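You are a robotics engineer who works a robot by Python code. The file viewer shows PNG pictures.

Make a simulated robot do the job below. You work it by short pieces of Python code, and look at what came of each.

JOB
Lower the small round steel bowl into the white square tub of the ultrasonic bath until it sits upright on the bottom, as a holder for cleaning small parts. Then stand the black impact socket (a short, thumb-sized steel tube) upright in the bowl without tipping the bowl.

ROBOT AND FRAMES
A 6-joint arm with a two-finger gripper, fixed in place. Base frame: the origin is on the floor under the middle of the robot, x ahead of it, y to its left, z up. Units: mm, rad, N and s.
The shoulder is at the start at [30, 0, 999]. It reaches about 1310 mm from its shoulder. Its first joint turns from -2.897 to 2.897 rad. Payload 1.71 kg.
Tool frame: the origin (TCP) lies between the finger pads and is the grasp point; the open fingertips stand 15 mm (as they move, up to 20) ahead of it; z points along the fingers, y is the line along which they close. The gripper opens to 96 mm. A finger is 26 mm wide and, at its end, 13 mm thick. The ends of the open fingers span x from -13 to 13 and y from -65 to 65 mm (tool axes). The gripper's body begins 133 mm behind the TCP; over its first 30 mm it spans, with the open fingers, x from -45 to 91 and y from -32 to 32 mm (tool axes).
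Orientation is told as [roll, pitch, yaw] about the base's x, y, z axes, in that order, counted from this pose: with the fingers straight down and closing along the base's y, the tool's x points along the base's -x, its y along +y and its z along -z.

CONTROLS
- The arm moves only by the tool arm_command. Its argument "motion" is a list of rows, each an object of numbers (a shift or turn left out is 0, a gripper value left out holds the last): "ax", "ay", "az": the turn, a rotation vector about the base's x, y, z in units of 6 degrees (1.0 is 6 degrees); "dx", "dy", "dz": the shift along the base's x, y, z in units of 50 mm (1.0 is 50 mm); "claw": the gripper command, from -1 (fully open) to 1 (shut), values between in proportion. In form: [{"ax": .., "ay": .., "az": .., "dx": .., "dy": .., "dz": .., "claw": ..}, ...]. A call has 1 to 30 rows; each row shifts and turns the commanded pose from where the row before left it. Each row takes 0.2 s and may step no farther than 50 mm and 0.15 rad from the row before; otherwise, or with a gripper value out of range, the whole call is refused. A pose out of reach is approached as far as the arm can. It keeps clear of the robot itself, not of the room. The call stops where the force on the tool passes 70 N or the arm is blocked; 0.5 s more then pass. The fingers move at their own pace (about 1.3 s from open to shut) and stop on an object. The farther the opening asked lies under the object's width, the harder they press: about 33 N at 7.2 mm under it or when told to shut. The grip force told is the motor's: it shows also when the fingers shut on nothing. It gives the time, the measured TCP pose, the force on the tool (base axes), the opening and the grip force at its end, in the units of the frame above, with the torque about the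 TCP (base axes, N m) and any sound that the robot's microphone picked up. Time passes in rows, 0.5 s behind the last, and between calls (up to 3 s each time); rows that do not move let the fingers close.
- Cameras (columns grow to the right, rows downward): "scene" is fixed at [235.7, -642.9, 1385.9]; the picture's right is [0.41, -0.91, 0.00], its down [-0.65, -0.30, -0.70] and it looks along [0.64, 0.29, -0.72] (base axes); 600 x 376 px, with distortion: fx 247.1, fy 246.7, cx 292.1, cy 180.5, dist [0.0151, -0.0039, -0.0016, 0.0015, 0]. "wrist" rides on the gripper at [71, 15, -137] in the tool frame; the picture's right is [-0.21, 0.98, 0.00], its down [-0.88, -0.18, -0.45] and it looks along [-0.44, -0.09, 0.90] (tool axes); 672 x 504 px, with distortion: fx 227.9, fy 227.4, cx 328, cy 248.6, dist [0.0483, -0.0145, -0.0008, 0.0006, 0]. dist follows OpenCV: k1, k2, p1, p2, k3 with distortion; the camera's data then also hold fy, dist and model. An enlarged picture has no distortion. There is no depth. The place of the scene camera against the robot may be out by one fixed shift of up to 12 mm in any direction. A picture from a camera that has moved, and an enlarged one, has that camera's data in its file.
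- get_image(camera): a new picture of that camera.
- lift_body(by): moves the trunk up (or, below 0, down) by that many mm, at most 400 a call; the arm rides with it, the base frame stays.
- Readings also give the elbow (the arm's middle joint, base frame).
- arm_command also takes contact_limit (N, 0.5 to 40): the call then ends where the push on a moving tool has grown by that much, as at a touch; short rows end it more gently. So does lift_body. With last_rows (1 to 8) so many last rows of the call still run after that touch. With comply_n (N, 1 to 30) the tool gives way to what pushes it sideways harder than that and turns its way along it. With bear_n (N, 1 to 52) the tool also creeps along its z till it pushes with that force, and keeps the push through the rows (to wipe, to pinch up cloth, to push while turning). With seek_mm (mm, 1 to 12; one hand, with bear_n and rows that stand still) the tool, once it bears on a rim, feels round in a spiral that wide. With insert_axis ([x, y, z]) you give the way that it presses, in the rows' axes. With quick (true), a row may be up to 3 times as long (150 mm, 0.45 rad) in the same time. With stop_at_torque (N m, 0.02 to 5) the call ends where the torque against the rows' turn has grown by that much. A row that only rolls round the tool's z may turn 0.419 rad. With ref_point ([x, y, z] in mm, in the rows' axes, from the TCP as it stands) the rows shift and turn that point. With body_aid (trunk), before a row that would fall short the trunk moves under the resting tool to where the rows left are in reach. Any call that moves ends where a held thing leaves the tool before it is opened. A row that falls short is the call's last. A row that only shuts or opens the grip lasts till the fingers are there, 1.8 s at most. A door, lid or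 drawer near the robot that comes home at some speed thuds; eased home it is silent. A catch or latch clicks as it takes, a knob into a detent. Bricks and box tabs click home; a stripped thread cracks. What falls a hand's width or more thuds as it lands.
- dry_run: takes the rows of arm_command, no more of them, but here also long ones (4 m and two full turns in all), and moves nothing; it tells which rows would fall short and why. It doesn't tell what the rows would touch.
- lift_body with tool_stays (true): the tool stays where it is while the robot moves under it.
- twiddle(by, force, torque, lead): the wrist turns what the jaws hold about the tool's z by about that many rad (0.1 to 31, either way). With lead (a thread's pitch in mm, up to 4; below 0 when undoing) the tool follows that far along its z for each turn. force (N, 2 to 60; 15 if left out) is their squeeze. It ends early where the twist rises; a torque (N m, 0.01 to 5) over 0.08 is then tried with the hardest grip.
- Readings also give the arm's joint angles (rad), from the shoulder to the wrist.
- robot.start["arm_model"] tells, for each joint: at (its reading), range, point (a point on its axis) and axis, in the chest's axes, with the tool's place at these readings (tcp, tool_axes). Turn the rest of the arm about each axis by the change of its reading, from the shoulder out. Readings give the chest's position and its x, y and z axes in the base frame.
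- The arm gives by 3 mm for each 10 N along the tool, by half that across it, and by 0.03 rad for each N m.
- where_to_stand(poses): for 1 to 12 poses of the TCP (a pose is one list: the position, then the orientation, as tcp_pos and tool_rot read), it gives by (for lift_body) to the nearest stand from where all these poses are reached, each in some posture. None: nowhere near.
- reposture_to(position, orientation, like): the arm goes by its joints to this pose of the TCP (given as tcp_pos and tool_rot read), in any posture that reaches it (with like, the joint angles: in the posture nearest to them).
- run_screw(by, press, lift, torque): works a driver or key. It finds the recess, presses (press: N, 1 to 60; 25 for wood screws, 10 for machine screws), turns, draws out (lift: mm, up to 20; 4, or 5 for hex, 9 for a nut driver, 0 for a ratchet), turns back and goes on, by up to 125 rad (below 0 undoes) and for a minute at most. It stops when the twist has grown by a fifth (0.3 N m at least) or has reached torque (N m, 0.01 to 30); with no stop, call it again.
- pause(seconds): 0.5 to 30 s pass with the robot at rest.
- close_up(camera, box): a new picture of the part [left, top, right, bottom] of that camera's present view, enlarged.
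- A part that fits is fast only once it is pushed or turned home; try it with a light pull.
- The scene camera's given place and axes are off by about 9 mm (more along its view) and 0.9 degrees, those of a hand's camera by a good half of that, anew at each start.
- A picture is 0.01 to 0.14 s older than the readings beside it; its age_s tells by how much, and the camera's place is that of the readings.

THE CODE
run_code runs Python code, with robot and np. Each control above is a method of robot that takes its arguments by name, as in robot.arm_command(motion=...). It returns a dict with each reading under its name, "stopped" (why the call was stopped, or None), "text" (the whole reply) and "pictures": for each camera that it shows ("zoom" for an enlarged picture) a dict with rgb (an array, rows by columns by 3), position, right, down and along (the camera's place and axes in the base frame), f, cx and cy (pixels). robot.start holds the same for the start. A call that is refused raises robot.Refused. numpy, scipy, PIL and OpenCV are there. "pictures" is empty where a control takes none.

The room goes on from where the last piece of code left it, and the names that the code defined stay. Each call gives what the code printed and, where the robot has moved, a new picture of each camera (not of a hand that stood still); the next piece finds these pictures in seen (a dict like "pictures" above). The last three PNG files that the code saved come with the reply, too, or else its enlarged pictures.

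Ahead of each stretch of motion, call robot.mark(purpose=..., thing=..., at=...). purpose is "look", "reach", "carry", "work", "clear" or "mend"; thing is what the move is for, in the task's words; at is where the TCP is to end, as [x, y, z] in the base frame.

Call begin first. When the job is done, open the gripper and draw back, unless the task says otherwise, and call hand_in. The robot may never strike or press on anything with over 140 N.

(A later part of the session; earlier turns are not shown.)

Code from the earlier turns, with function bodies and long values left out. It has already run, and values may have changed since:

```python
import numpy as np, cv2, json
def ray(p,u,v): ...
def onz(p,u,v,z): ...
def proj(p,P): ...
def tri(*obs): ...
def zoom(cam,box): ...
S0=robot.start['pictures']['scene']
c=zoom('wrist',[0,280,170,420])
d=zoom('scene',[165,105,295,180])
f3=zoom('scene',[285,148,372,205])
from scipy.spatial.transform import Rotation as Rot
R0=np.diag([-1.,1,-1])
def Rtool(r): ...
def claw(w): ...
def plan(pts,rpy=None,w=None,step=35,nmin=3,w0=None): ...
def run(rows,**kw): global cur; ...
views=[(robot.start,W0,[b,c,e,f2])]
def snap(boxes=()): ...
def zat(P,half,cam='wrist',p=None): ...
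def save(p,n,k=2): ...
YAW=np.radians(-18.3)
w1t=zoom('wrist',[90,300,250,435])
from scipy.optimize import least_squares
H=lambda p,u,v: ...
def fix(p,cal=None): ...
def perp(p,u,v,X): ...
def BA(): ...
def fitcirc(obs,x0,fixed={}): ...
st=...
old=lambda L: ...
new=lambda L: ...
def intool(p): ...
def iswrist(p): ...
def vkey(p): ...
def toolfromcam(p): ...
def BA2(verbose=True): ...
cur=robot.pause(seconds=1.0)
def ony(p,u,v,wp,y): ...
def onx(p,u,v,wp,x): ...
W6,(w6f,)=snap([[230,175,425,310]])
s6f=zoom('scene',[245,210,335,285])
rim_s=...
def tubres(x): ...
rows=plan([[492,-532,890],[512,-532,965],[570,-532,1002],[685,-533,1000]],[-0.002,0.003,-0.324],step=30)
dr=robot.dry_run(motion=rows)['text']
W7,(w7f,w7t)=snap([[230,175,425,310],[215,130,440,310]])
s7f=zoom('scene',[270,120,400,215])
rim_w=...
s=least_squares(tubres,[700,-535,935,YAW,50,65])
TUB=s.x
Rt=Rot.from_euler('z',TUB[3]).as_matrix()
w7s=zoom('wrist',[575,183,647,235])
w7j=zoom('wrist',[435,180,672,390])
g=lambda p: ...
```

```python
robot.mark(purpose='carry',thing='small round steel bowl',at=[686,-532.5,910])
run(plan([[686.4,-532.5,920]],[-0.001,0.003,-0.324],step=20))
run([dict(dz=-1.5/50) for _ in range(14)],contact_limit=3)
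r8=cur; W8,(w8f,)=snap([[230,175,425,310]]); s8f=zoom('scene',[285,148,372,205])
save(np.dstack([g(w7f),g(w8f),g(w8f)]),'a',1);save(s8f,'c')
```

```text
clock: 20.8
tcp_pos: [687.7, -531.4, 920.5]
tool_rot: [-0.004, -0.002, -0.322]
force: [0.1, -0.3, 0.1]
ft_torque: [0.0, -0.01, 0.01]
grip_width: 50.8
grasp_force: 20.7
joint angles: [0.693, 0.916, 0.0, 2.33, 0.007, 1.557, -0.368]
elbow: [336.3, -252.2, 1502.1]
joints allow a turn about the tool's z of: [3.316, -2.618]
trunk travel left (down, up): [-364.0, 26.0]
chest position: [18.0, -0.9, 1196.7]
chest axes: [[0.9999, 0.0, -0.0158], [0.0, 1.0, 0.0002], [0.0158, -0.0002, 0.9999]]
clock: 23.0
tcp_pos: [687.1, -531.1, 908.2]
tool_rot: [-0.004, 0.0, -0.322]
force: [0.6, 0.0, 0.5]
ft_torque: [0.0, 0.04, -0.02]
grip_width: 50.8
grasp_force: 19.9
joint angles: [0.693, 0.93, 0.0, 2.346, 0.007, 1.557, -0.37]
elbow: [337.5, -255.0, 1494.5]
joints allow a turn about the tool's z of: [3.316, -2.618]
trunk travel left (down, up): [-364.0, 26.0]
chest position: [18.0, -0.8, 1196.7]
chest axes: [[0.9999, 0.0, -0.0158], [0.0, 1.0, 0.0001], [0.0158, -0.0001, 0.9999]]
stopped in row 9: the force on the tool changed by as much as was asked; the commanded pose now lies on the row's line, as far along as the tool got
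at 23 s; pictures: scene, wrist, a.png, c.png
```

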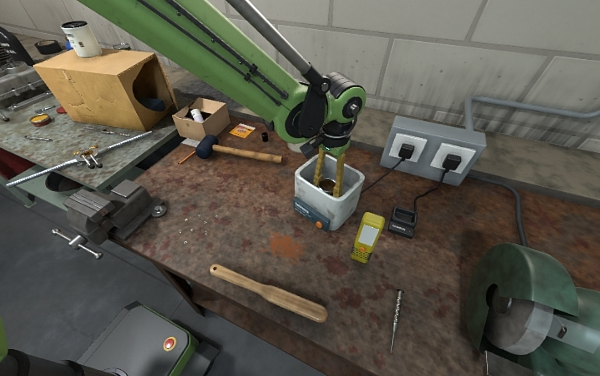

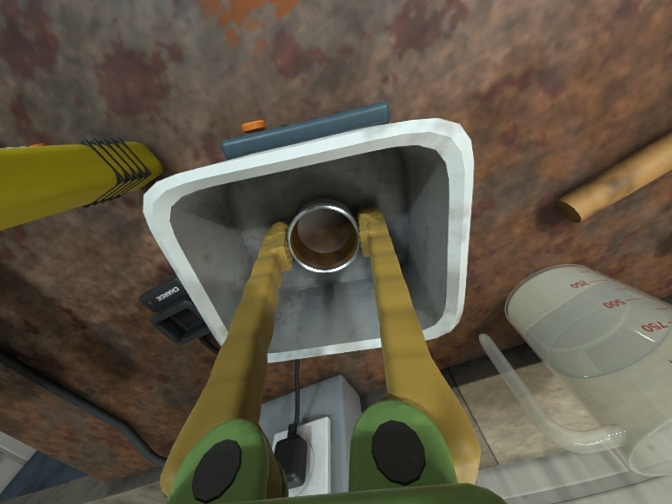

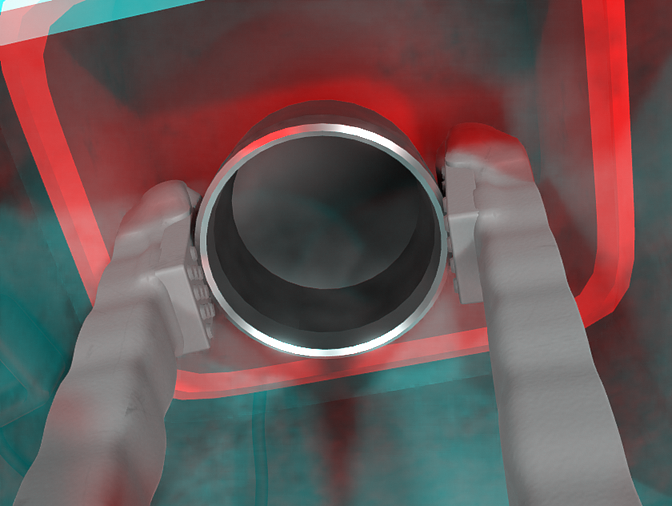

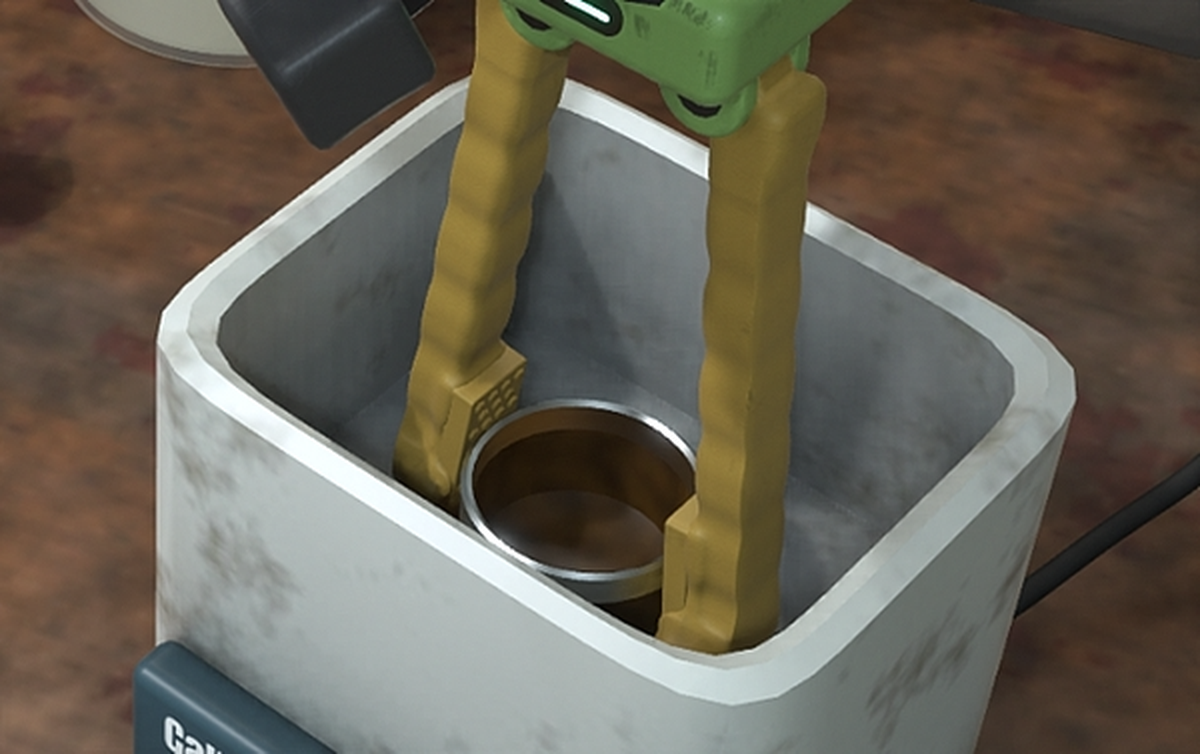

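```python
robot.mark(purpose='clear',thing='small round steel bowl',at=[687,-531,995])
run([dict(claw=claw(64)),dict()]+plan([[687.1,-531.3,995]],step=25))
r9=cur; W9,(w9f,)=snap([[260,150,390,250]]); s9f=zoom('scene',[285,148,372,205])
jr=[(w7j,293,410),(w7j,500,255),(w7j,380,462),(w7j,350,320),(w7j,420,277),(w7j,500,428)]
jb=[(w7j,140,215),(w7j,230,130),(w7j,175,157),H(s7f,330,262),H(s7f,240,230),H(s7f,420,230)]
cb,er=fitcirc(jb,[900,-380,819,50],{2:820});print('jug base',cb,er)
print('jug rim',fitcirc(jr,[900,-380,960,55],{0:cb[0],1:cb[1]}))
for z in (950,960,970,980): print(z,onz(fix(w7j),638,315,z),onz(fix(S0),711/2.5,262/2.5,z))
st+= [H(w7s,*q) for q in [(733,585),(1021,470),(950,409),(810,655)]]
print(fitcirc(st,[890,-222,849,9]))
print('mallet end',onz(fix(w7j),225,25,835),onz(fix(d),300,215,850))
save(w9f,'b');save(s9f,'c')
```

```text
clock: 25.5
tcp_pos: [687.4, -531.7, 996.9]
tool_rot: [-0.004, 0.0, -0.322]
force: [0.3, 0.5, -0.5]
ft_torque: [0.02, 0.0, -0.03]
grip_width: 64.5
grasp_force: 0.0
joint angles: [0.693, 0.815, 0.0, 2.224, 0.005, 1.557, -0.37]
elbow: [310.4, -232.3, 1537.5]
joints allow a turn about the tool's z of: [3.316, -2.618]
trunk travel left (down, up): [-364.0, 26.0]
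chest position: [18.0, -0.8, 1196.7]
chest axes: [[0.9999, 0.0, -0.0158], [0.0, 1.0, 0.0001], [0.0158, -0.0001, 0.9999]]
jug base [ 922.59 -354.93  820.     49.8 ] 0.95
jug rim (array([ 922.59, -354.93,  963.79,   58.9 ]), np.float64(1.2))
950 [ 952.52 -268.42  950.  ] [ 949.4  -279.66  950.  ]
960 [ 935.26 -280.69  960.  ] [ 933.02 -287.82  960.  ]
970 [ 918.01 -292.95  970.  ] [ 916.64 -295.98  970.  ]
980 [ 900.75 -305.22  980.  ] [ 900.25 -304.14  980.  ]
(array([ 891.36, -223.36,  849.79,    8.45]), np.float64(1.02))
mallet end [ 798.78 -335.6   835.  ] [ 766.06 -156.4   850.  ]
at 26 s; pictures: scene, wrist, b.png, c.png
```

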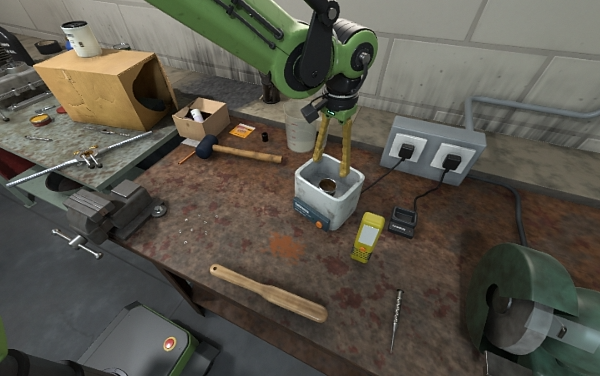

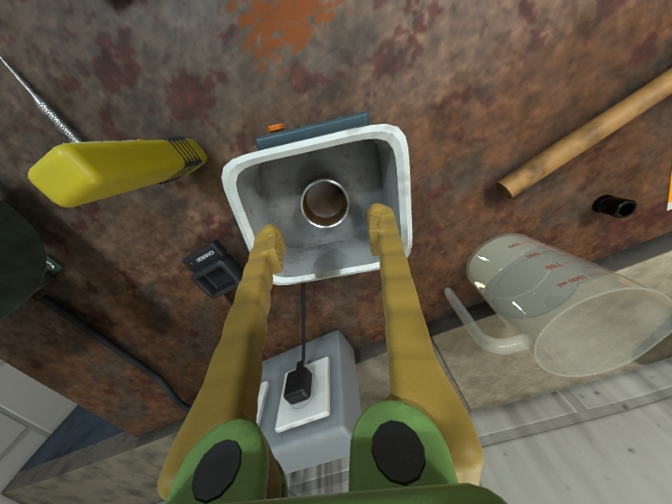

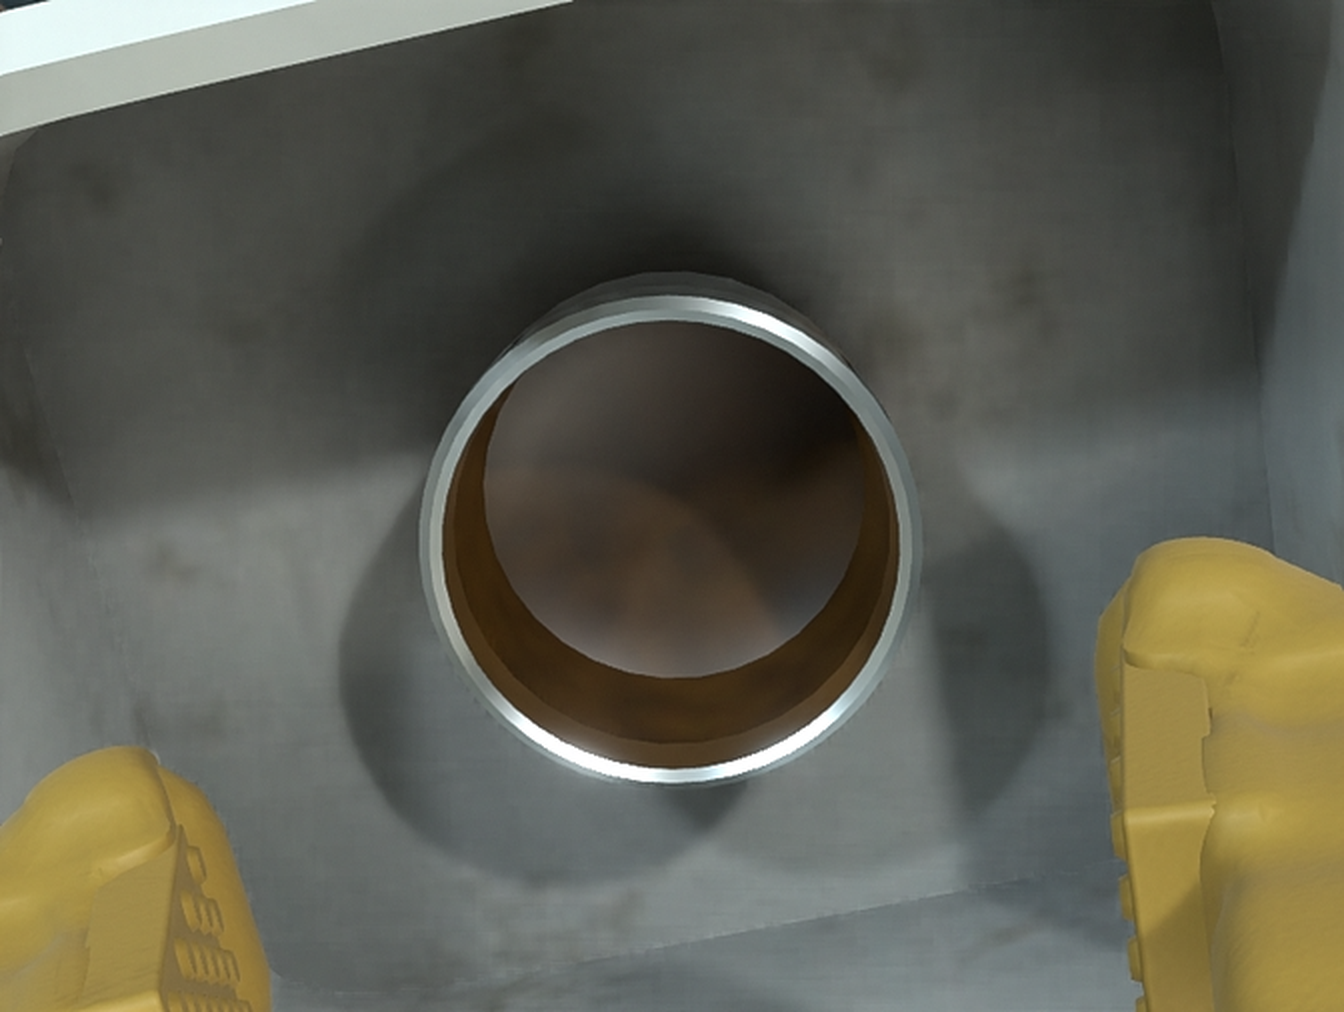

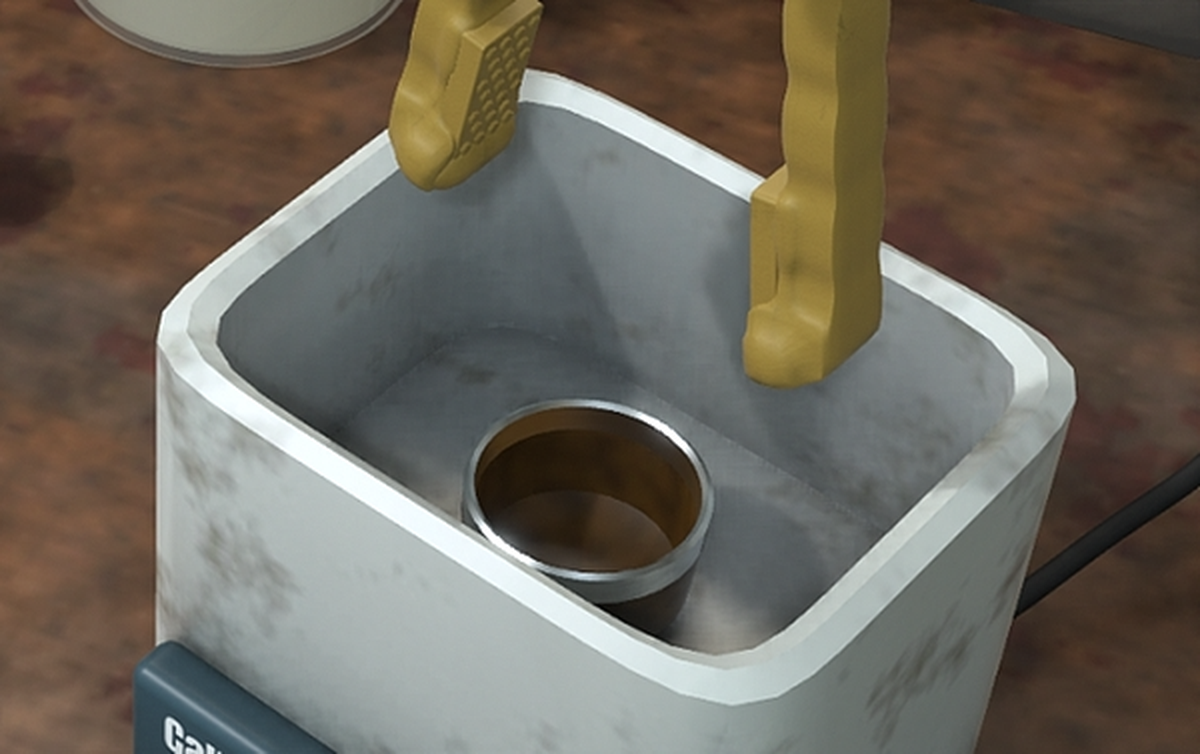

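```python
in9=[H(w9f,*q) for q in [(443,540),(899,548),(670,321),(672,769)]]+[H(s9f,*q) for q in [(474,480),(703,495),(585,406),(590,572)]]
c9,er=fitcirc(in9,[686,-532,908,23]);print('rim',c9,er)
fl9=[H(w9f,*q) for q in [(484,480),(864,490),(677,678)]]+[H(s9f,*q) for q in [(567,490),(655,525),(500,513)]]
print('floor',fitcirc(fl9,[686,-532,885,20]),fitcirc(fl9,[686,-532,885,20],{0:c9[0],1:c9[1]}))
t1=zoom('scene',[308,146,330,166]); t2=zoom('scene',[332,158,354,180]); t3=zoom('wrist',[350,195,410,245])
save(t1,'a');save(t2,'b');save(t3,'c')
```

```text
rim [ 685.12 -532.12  907.71   22.8 ] 0.37
floor (array([ 684.87, -532.15,  884.81,   20.71]), np.float64(0.62)) (array([ 685.12, -532.12,  884.55,   20.7 ]), np.float64(0.63))
at 26 s; pictures: a.png, b.png, c.png
```

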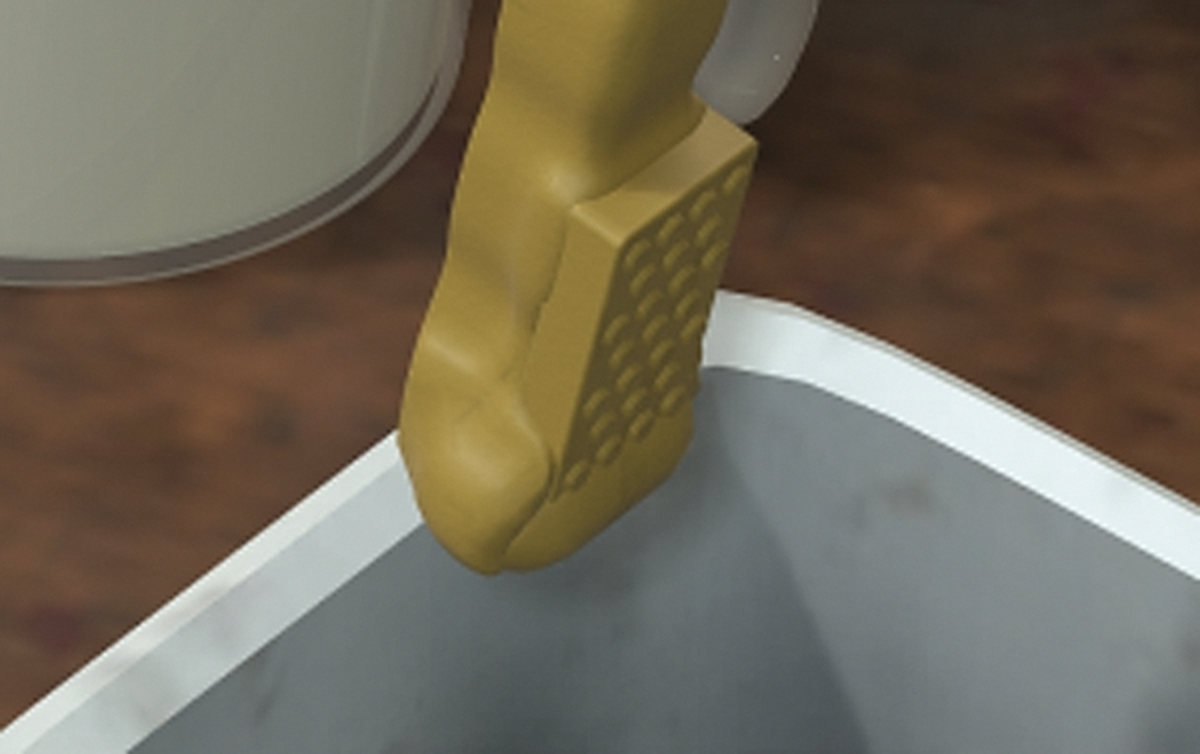

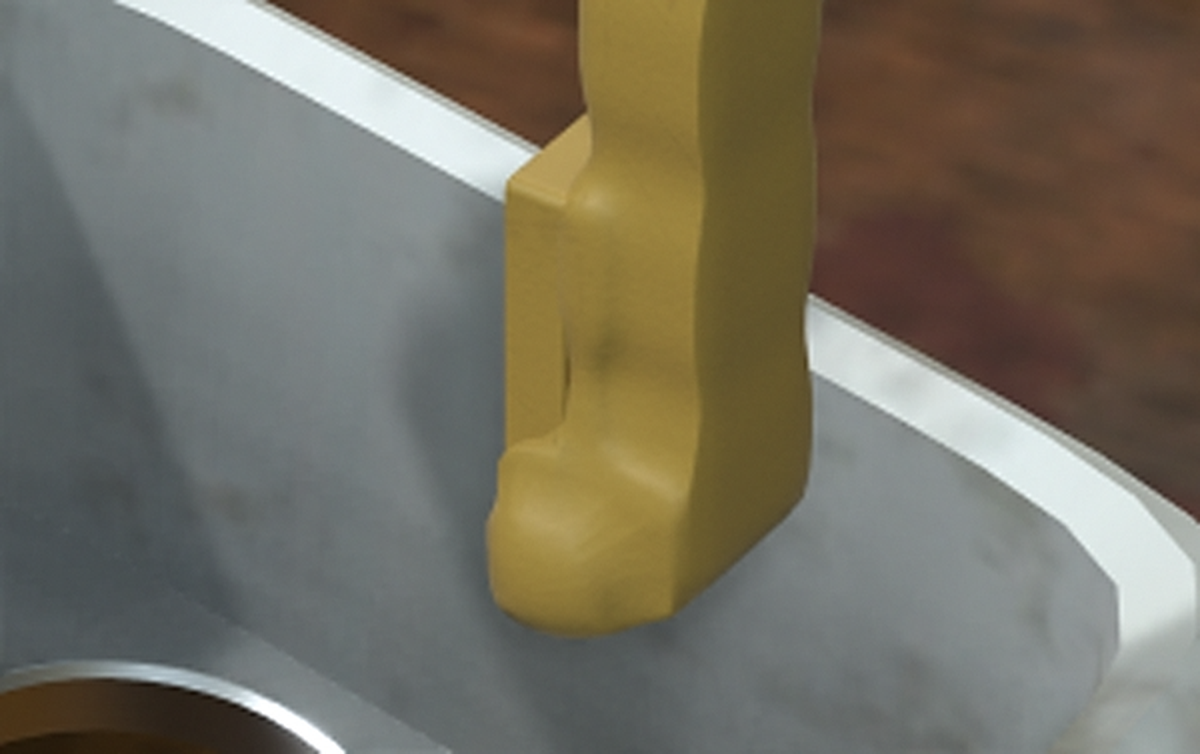

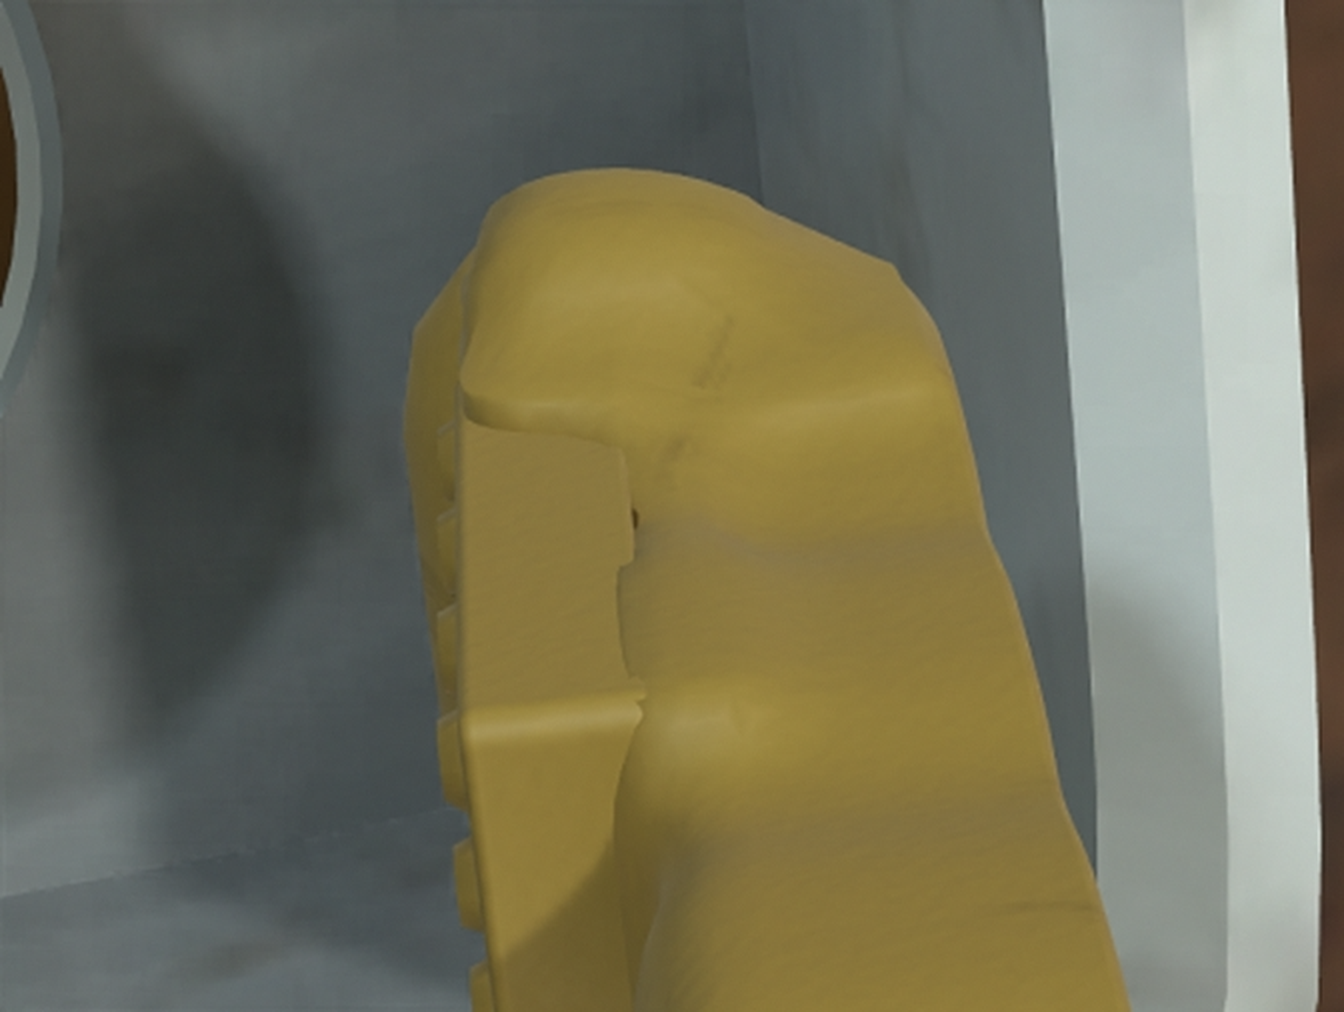

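```python
t,R=toolfromcam(W9)
def T(p):
    q=fix(p); q['position']=R.T@(q['position']-t)
    for n in ('right','down','along'): q[n]=R.T@q[n]
    return q
def mir(q):
    q=dict(q)
    for n in ('position','right','down','along'): q[n]=q[n]*np.array([1,-1,1])
    return q
print('pad top corner',tri(H(T(t3),465,715),H(T(t1),619,245)),tri(H(T(t3),465,715),H(mir(T(t2)),508,182)),onx(t3,232.5,357.5,W9,8.66))
print('pad far corner',onx(t1,757/2,143/2,W9,-8.66),onx(t1,619/2,245/2,W9,8.66),onx(t2,508/2,182/2,W9,8.66))
print('pad low corner',tri(H(T(t3),462,400),H(T(t1),555,470)))
print('outer tip corner',tri(H(T(t3),893,266),H(mir(T(t2)),672,612)))
print('lip corner',tri(H(T(t3),415,330),H(T(t1),555,560)),tri(H(T(t3),475,250),H(T(t1),500,570)))
for z in (18,22,26): print(z,onz(T(t3),405/2,420/2,z),onz(T(t3),415/2,330/2,z))
for y in (30,32,34,36): print(y,ony(t1,612/2,521/2,W9,y))
```

```text
pad top corner (array([ 8.8, 30. , -9.8]), [0.4, 0.4]) (array([  9.2,  29.4, -10.6]), [0.4, 0.4]) [  8.66  29.72 -10.18]
pad far corner [-8.66 30.27 -9.48] [ 8.66 30.45 -9.33] [  8.66 -28.7   -9.59]
pad low corner (array([ 9.3, 33.9, 15.2]), [0.2, 0.2])
outer tip corner (array([ 9.4, 49.5, 20.7]), [0.4, 0.4])
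lip corner (array([ 8.7, 33.7, 25.2]), [0.2, 0.2]) (array([11.2, 36.7, 26.3]), [0.7, 0.7])
18 [ 7.79 32.06 18.  ] [10.97 32.81 18.  ]
22 [ 6.33 32.48 22.  ] [ 9.59 33.25 22.  ]
26 [ 4.87 32.9  26.  ] [ 8.21 33.68 26.  ]
30 [ 6.67 30.   20.14]
32 [ 3.8  32.   23.13]
34 [ 0.94 34.   26.13]
36 [-1.93 36.   29.12]
at 26 s; pictures: none, as the robot has not moved
```

```python
rows=plan([[755,-365,995],[845,-240,952],[891,-223,902]],[-0.002,0.001,-0.322],w=44,step=35)
dr=robot.dry_run(motion=rows)['text'];print(dr)
assert 'every row' in dr
robot.mark(purpose='reach',thing='black impact socket',at=[891,-223,870])
run(rows+[dict()])
r10=cur; W10,(w10f,)=snap([[260,170,390,270]]); s10f=zoom('scene',[240,105,295,155])
save(w10f,'b');save(s10f,'c')
```

```text
every row is in reach
clock: 28.9
tcp_pos: [891.2, -223.2, 903.0]
tool_rot: [-0.006, 0.001, -0.323]
force: [0.0, 1.1, 0.8]
ft_torque: [0.03, -0.01, 0.0]
grip_width: 44.5
grasp_force: 0.1
joint angles: [0.257, 1.0, 0.0, 2.272, 0.0, 1.559, 0.068]
elbow: [435.4, -104.8, 1466.1]
joints allow a turn about the tool's z of: [2.793, -2.967]
trunk travel left (down, up): [-364.0, 26.0]
chest position: [18.2, -0.7, 1196.8]
chest axes: [[0.9999, 0.0, -0.016], [0.0, 1.0, -0.0001], [0.016, 0.0001, 0.9999]]
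at 29 s; pictures: scene, wrist, b.png, c.png
```

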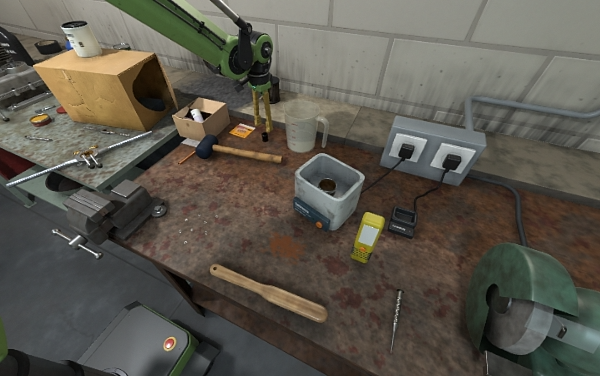

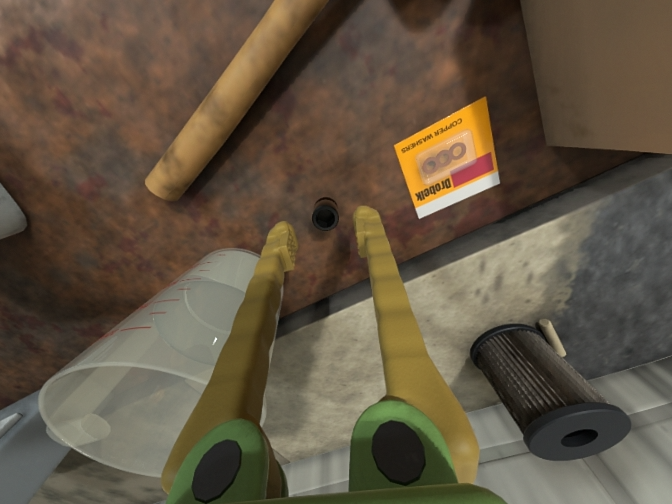

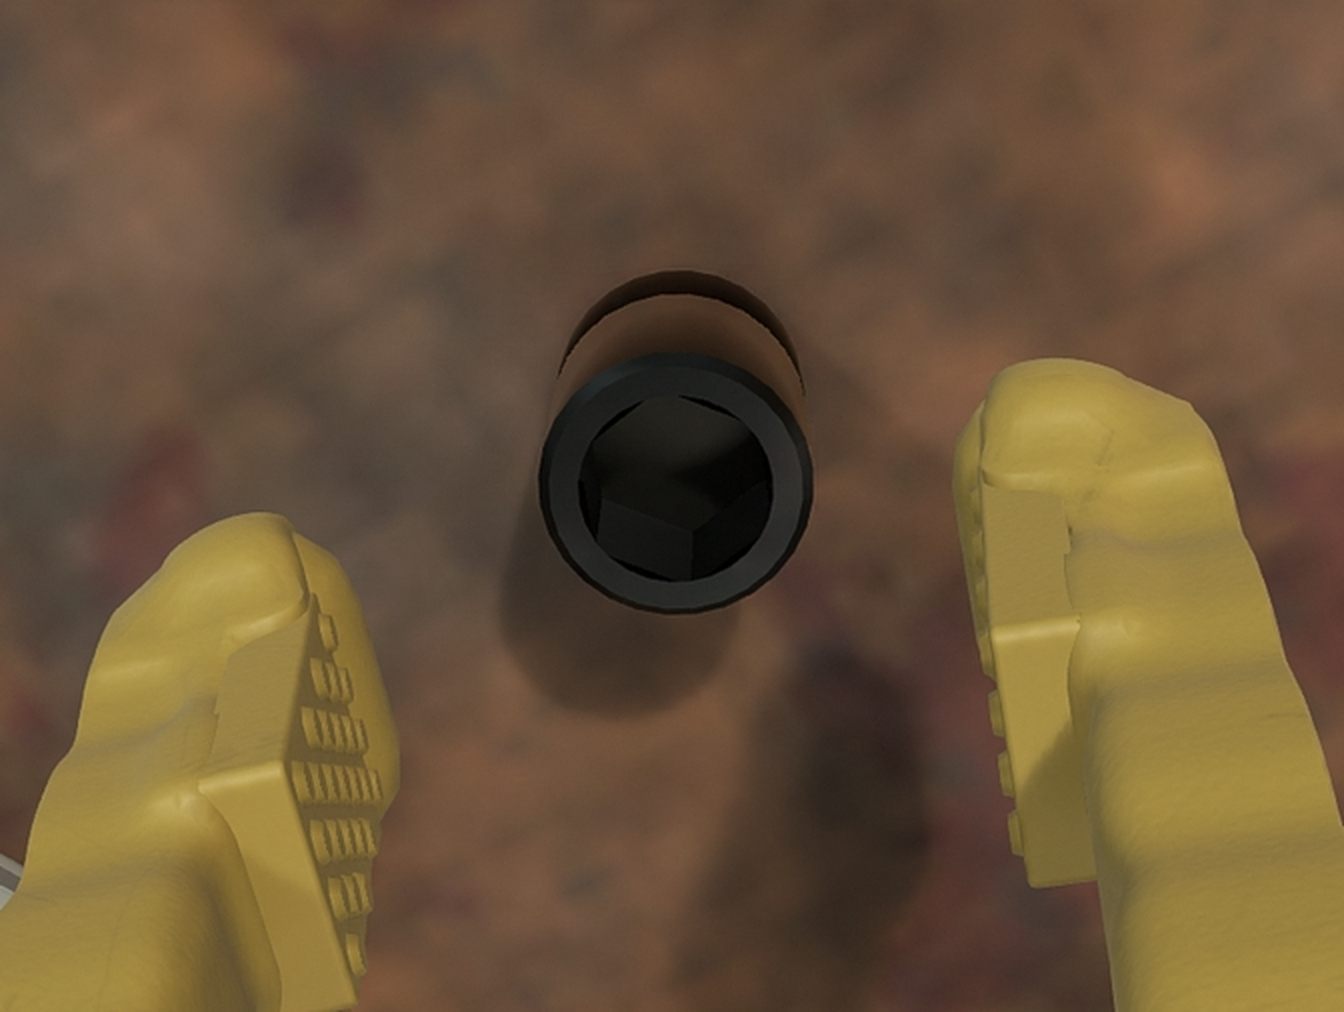

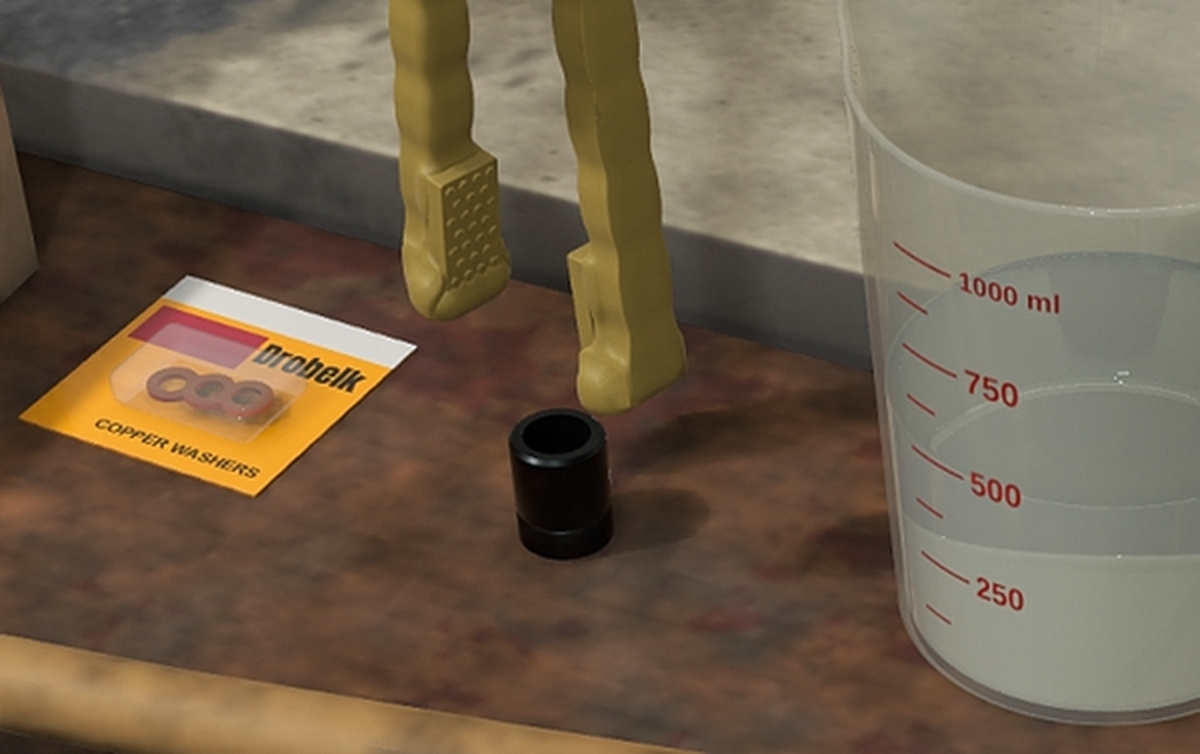

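```python
t,R=toolfromcam(W10); print(t,Rot.from_matrix(R@R0).as_euler('xyz')*1000)
pc=[onx(w10f,u/2,v/2,W10,x) for u,v,x in [(991,630,8.66),(1030,886,-8.66),(282,766,8.66),(355,1004,-8.66)]]
print(np.array(pc))
zp=np.mean([p[2] for p in pc]); yp=np.mean([abs(p[1]) for p in pc])
Ts=T(s10f)
off=np.array([perp(*H(Ts,u,v),np.array(Xp)) for u,v,Xp in [(442,187,[8.66,yp,zp]),(497,159,[-8.66,yp,zp]),(568,256,[8.66,-yp,zp])]]);print(off)
Ts['position']=Ts['position']+off.mean(0)
top,er=tri(H(Ts,557,433),H(T(w10f),676,488));print('top in tool',top,er,'base frame',t+R@top)
for h in (28,30,32):
    print(h,np.linalg.norm((onz(*H(Ts,567,559),top[2]+h)-top)[:2]),np.linalg.norm((onz(*H(T(w10f),680,270),top[2]+h)-top)[:2]))
print('dia',np.linalg.norm(onz(*H(T(w10f),539,482),top[2]+1)-onz(*H(T(w10f),814,484),top[2]+1)),np.linalg.norm(onz(*H(Ts,509,443),top[2]+1)-onz(*H(Ts,607,435),top[2]+1)))
```

```text
[ 890.83 -220.76  901.36] [  -4.28    4.48 -322.09]
[[  8.66  21.96  -9.69]
 [ -8.66  21.82 -10.42]
 [  8.66 -21.69 -10.37]
 [ -8.66 -21.84 -10.41]]
[[1.91 0.82 0.89]
 [1.85 0.9  0.79]
 [1.75 0.84 0.77]]
top in tool [-0.5  0.1 53.4] [0.2, 0.2] base frame [ 891.04 -220.96  847.96]
28 13.558633135215672 12.149948420958074
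30 10.829437890018625 11.650700095541422
32 8.101080347838701 11.151476678225102
dia 23.865734163497393 24.072321386708595
at 29 s; pictures: none, as the robot has not moved
```

```python
robot.mark(purpose='reach',thing='black impact socket',at=[891.5,-223.3,870])
run(plan([np.array(cur['tcp_pos'])+[0.3,-0.2,-33]],step=12))
r11=cur; W11,(w11f,)=snap([[260,180,390,280]]); s11f=zoom('scene',[240,105,295,155])
save(w11f,'b');save(s11f,'c')
```

```text
clock: 30.2
tcp_pos: [890.1, -223.3, 867.4]
tool_rot: [-0.004, 0.001, -0.323]
force: [0.5, 0.3, 1.0]
ft_torque: [0.03, -0.03, -0.02]
grip_width: 44.5
grasp_force: 0.1
joint angles: [0.258, 1.051, 0.0, 2.311, 0.0, 1.557, 0.065]
elbow: [449.3, -113.9, 1444.6]
joints allow a turn about the tool's z of: [2.793, -2.967]
trunk travel left (down, up): [-364.0, 26.0]
chest position: [19.8, 0.0, 1196.0]
chest axes: [[0.9999, 0.0, -0.016], [0.0, 1.0, 0.0], [0.016, 0.0, 0.9999]]
at 30 s; pictures: scene, wrist, b.png, c.png
```

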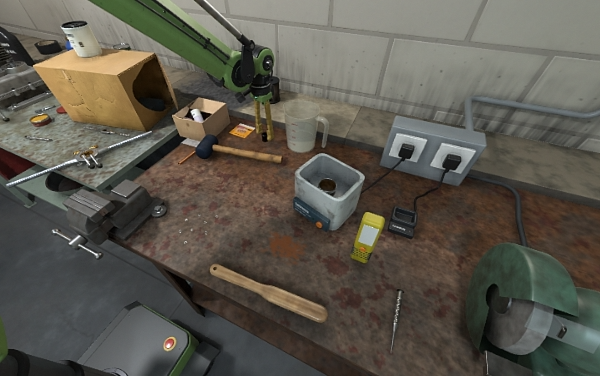

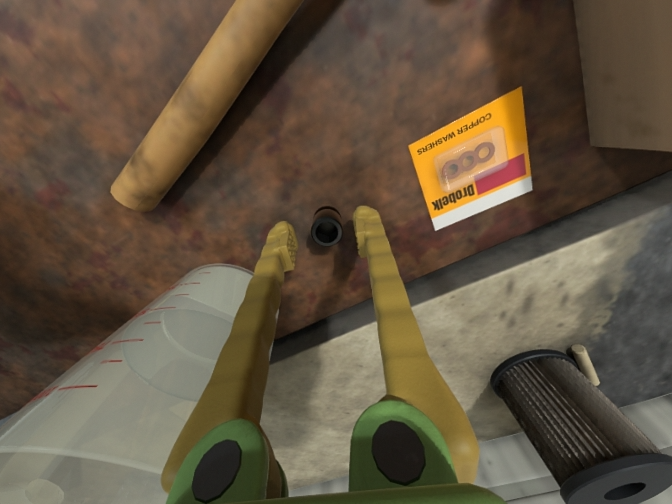

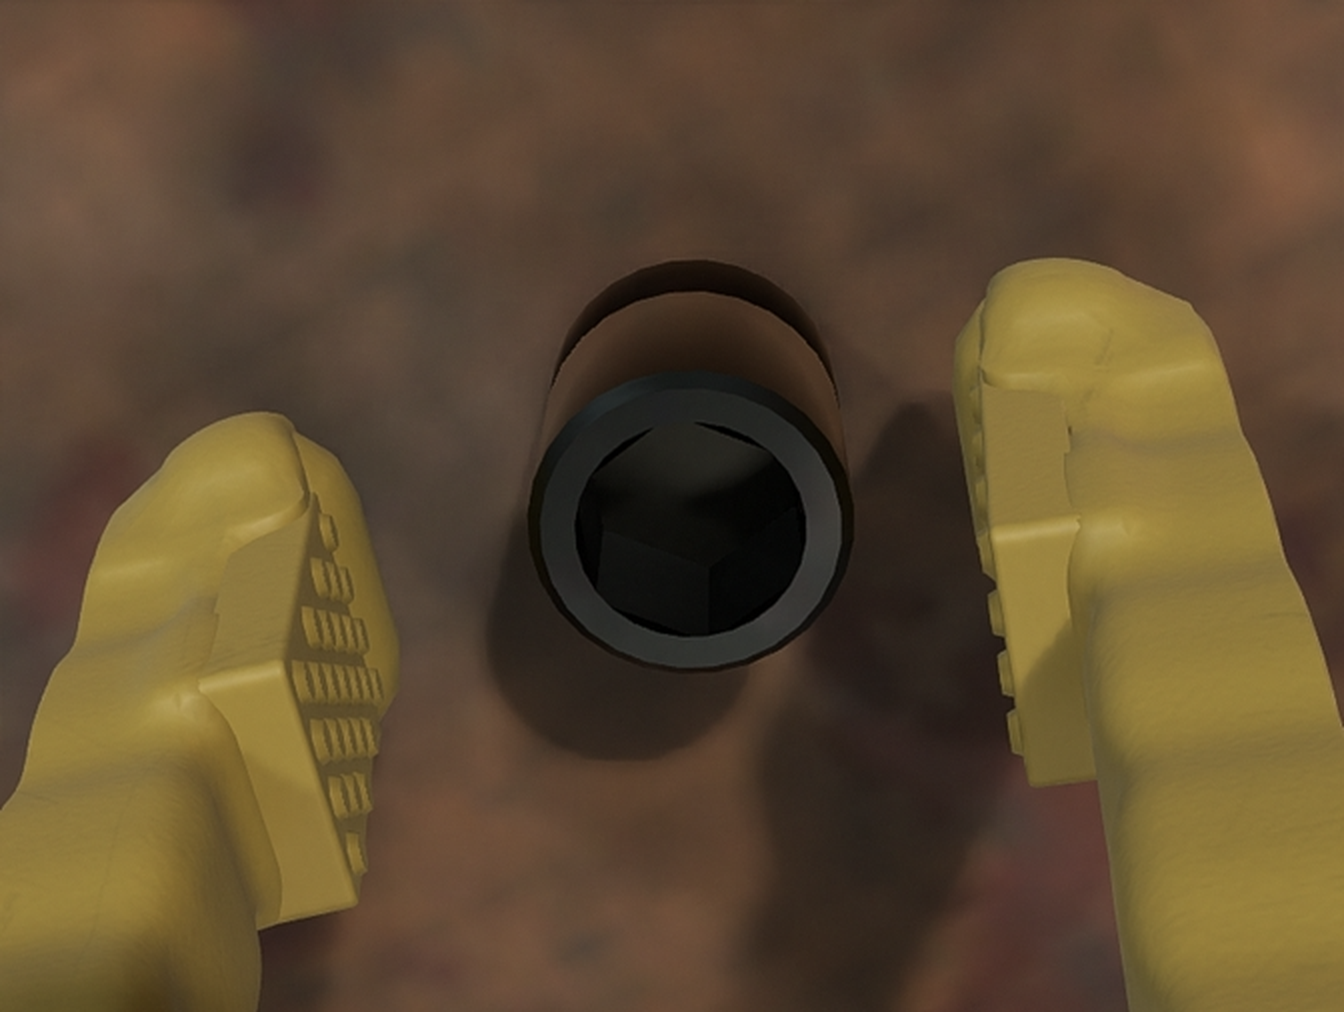

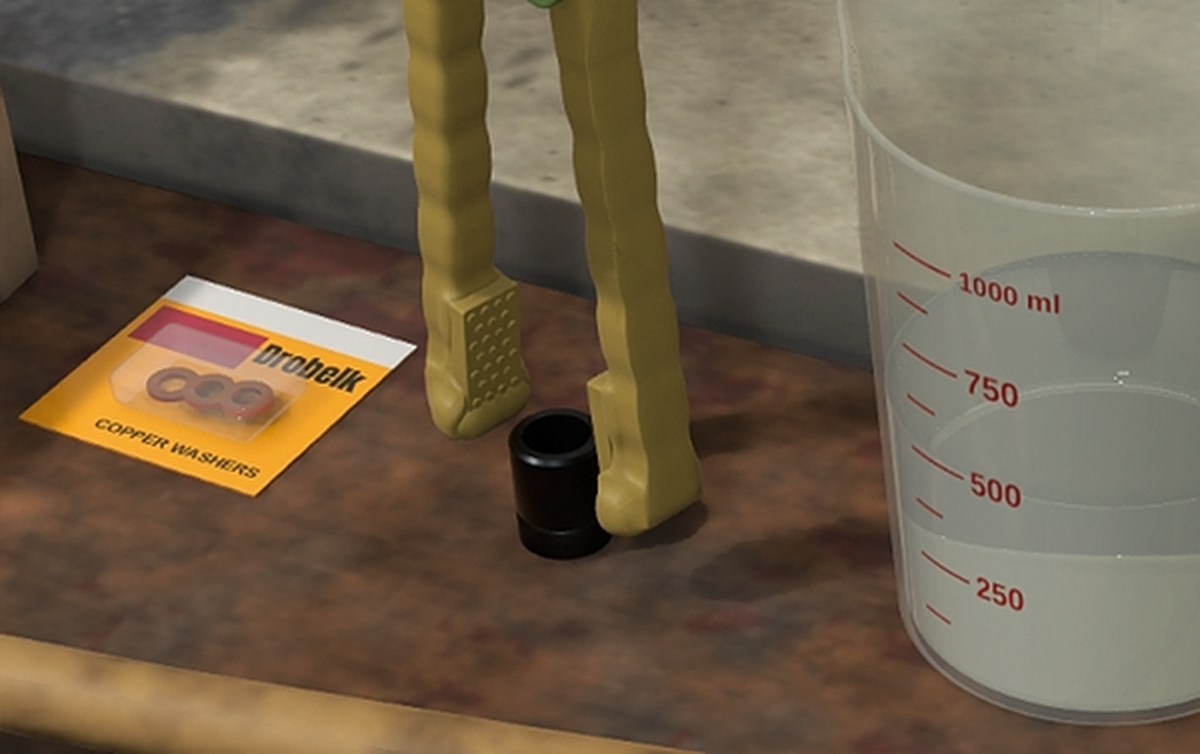

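```python
t,R=toolfromcam(W11); print(t,Rot.from_matrix(R@R0).as_euler('xyz')*1000)
Ts=T(s11f)
off=np.array([perp(*H(Ts,u,v),np.array(Xp)) for u,v,Xp in [(463,312,[8.66,yp,zp]),(517,283,[-8.66,yp,zp]),(588,382,[8.66,-yp,zp])]]);print(off)
Ts['position']=Ts['position']+off.mean(0)
top,er=tri(H(Ts,557,433),H(T(w11f),691,529));print('top in tool',top,er,'base frame',t+R@top, R@np.array([top[0],top[1],0]))
print('dia',np.linalg.norm(onz(*H(T(w11f),528,522),top[2]+1)-onz(*H(T(w11f),855,524),top[2]+1)))
```

```text
[ 890.48 -224.5   867.79] [  -4.51    2.45 -322.33]
[[ 0.95 -0.34  1.33]
 [ 1.04 -0.2   1.29]
 [ 1.15 -0.09  1.2 ]]
top in tool [ 0.2  1.8 19.7] [0.1, 0.1] base frame [ 890.78 -222.8   848.08] [ 0.38  1.77 -0.01]
dia 24.088866590899112
at 30 s; pictures: none, as the robot has not moved
```

```python
robot.mark(purpose='reach',thing='black impact socket',at=[890.5,-221.6,868])
run([dict(dx=0.4/50,dy=1.7/50,dz=0.6/50,claw=claw(32)),dict(claw=claw(28)),dict(claw=claw(18)),dict()])
r12=cur; W12,(w12f,)=snap([[260,180,390,280]]); s12f=zoom('scene',[247,117,283,147])
save(w12f,'b');save(s12f,'c')
```

```text
clock: 31.7
tcp_pos: [892.1, -221.1, 868.7]
tool_rot: [-0.006, 0.003, -0.323]
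force: [-0.3, 0.0, 0.6]
mean force: [0.02, 0.31, 0.31]
ft_torque: [-0.02, -0.05, -0.02]
grip_width: 24.2
grasp_force: 18.9
joint angles: [0.255, 1.049, 0.0, 2.311, -0.002, 1.56, 0.068]
elbow: [447.3, -109.1, 1446.9]
joints allow a turn about the tool's z of: [2.793, -2.967]
trunk travel left (down, up): [-364.0, 26.0]
chest position: [19.6, 0.1, 1196.0]
chest axes: [[0.9999, 0.0, -0.0159], [0.0, 1.0, 0.0], [0.0159, 0.0, 0.9999]]
at 32 s; pictures: scene, wrist, b.png, c.png
```

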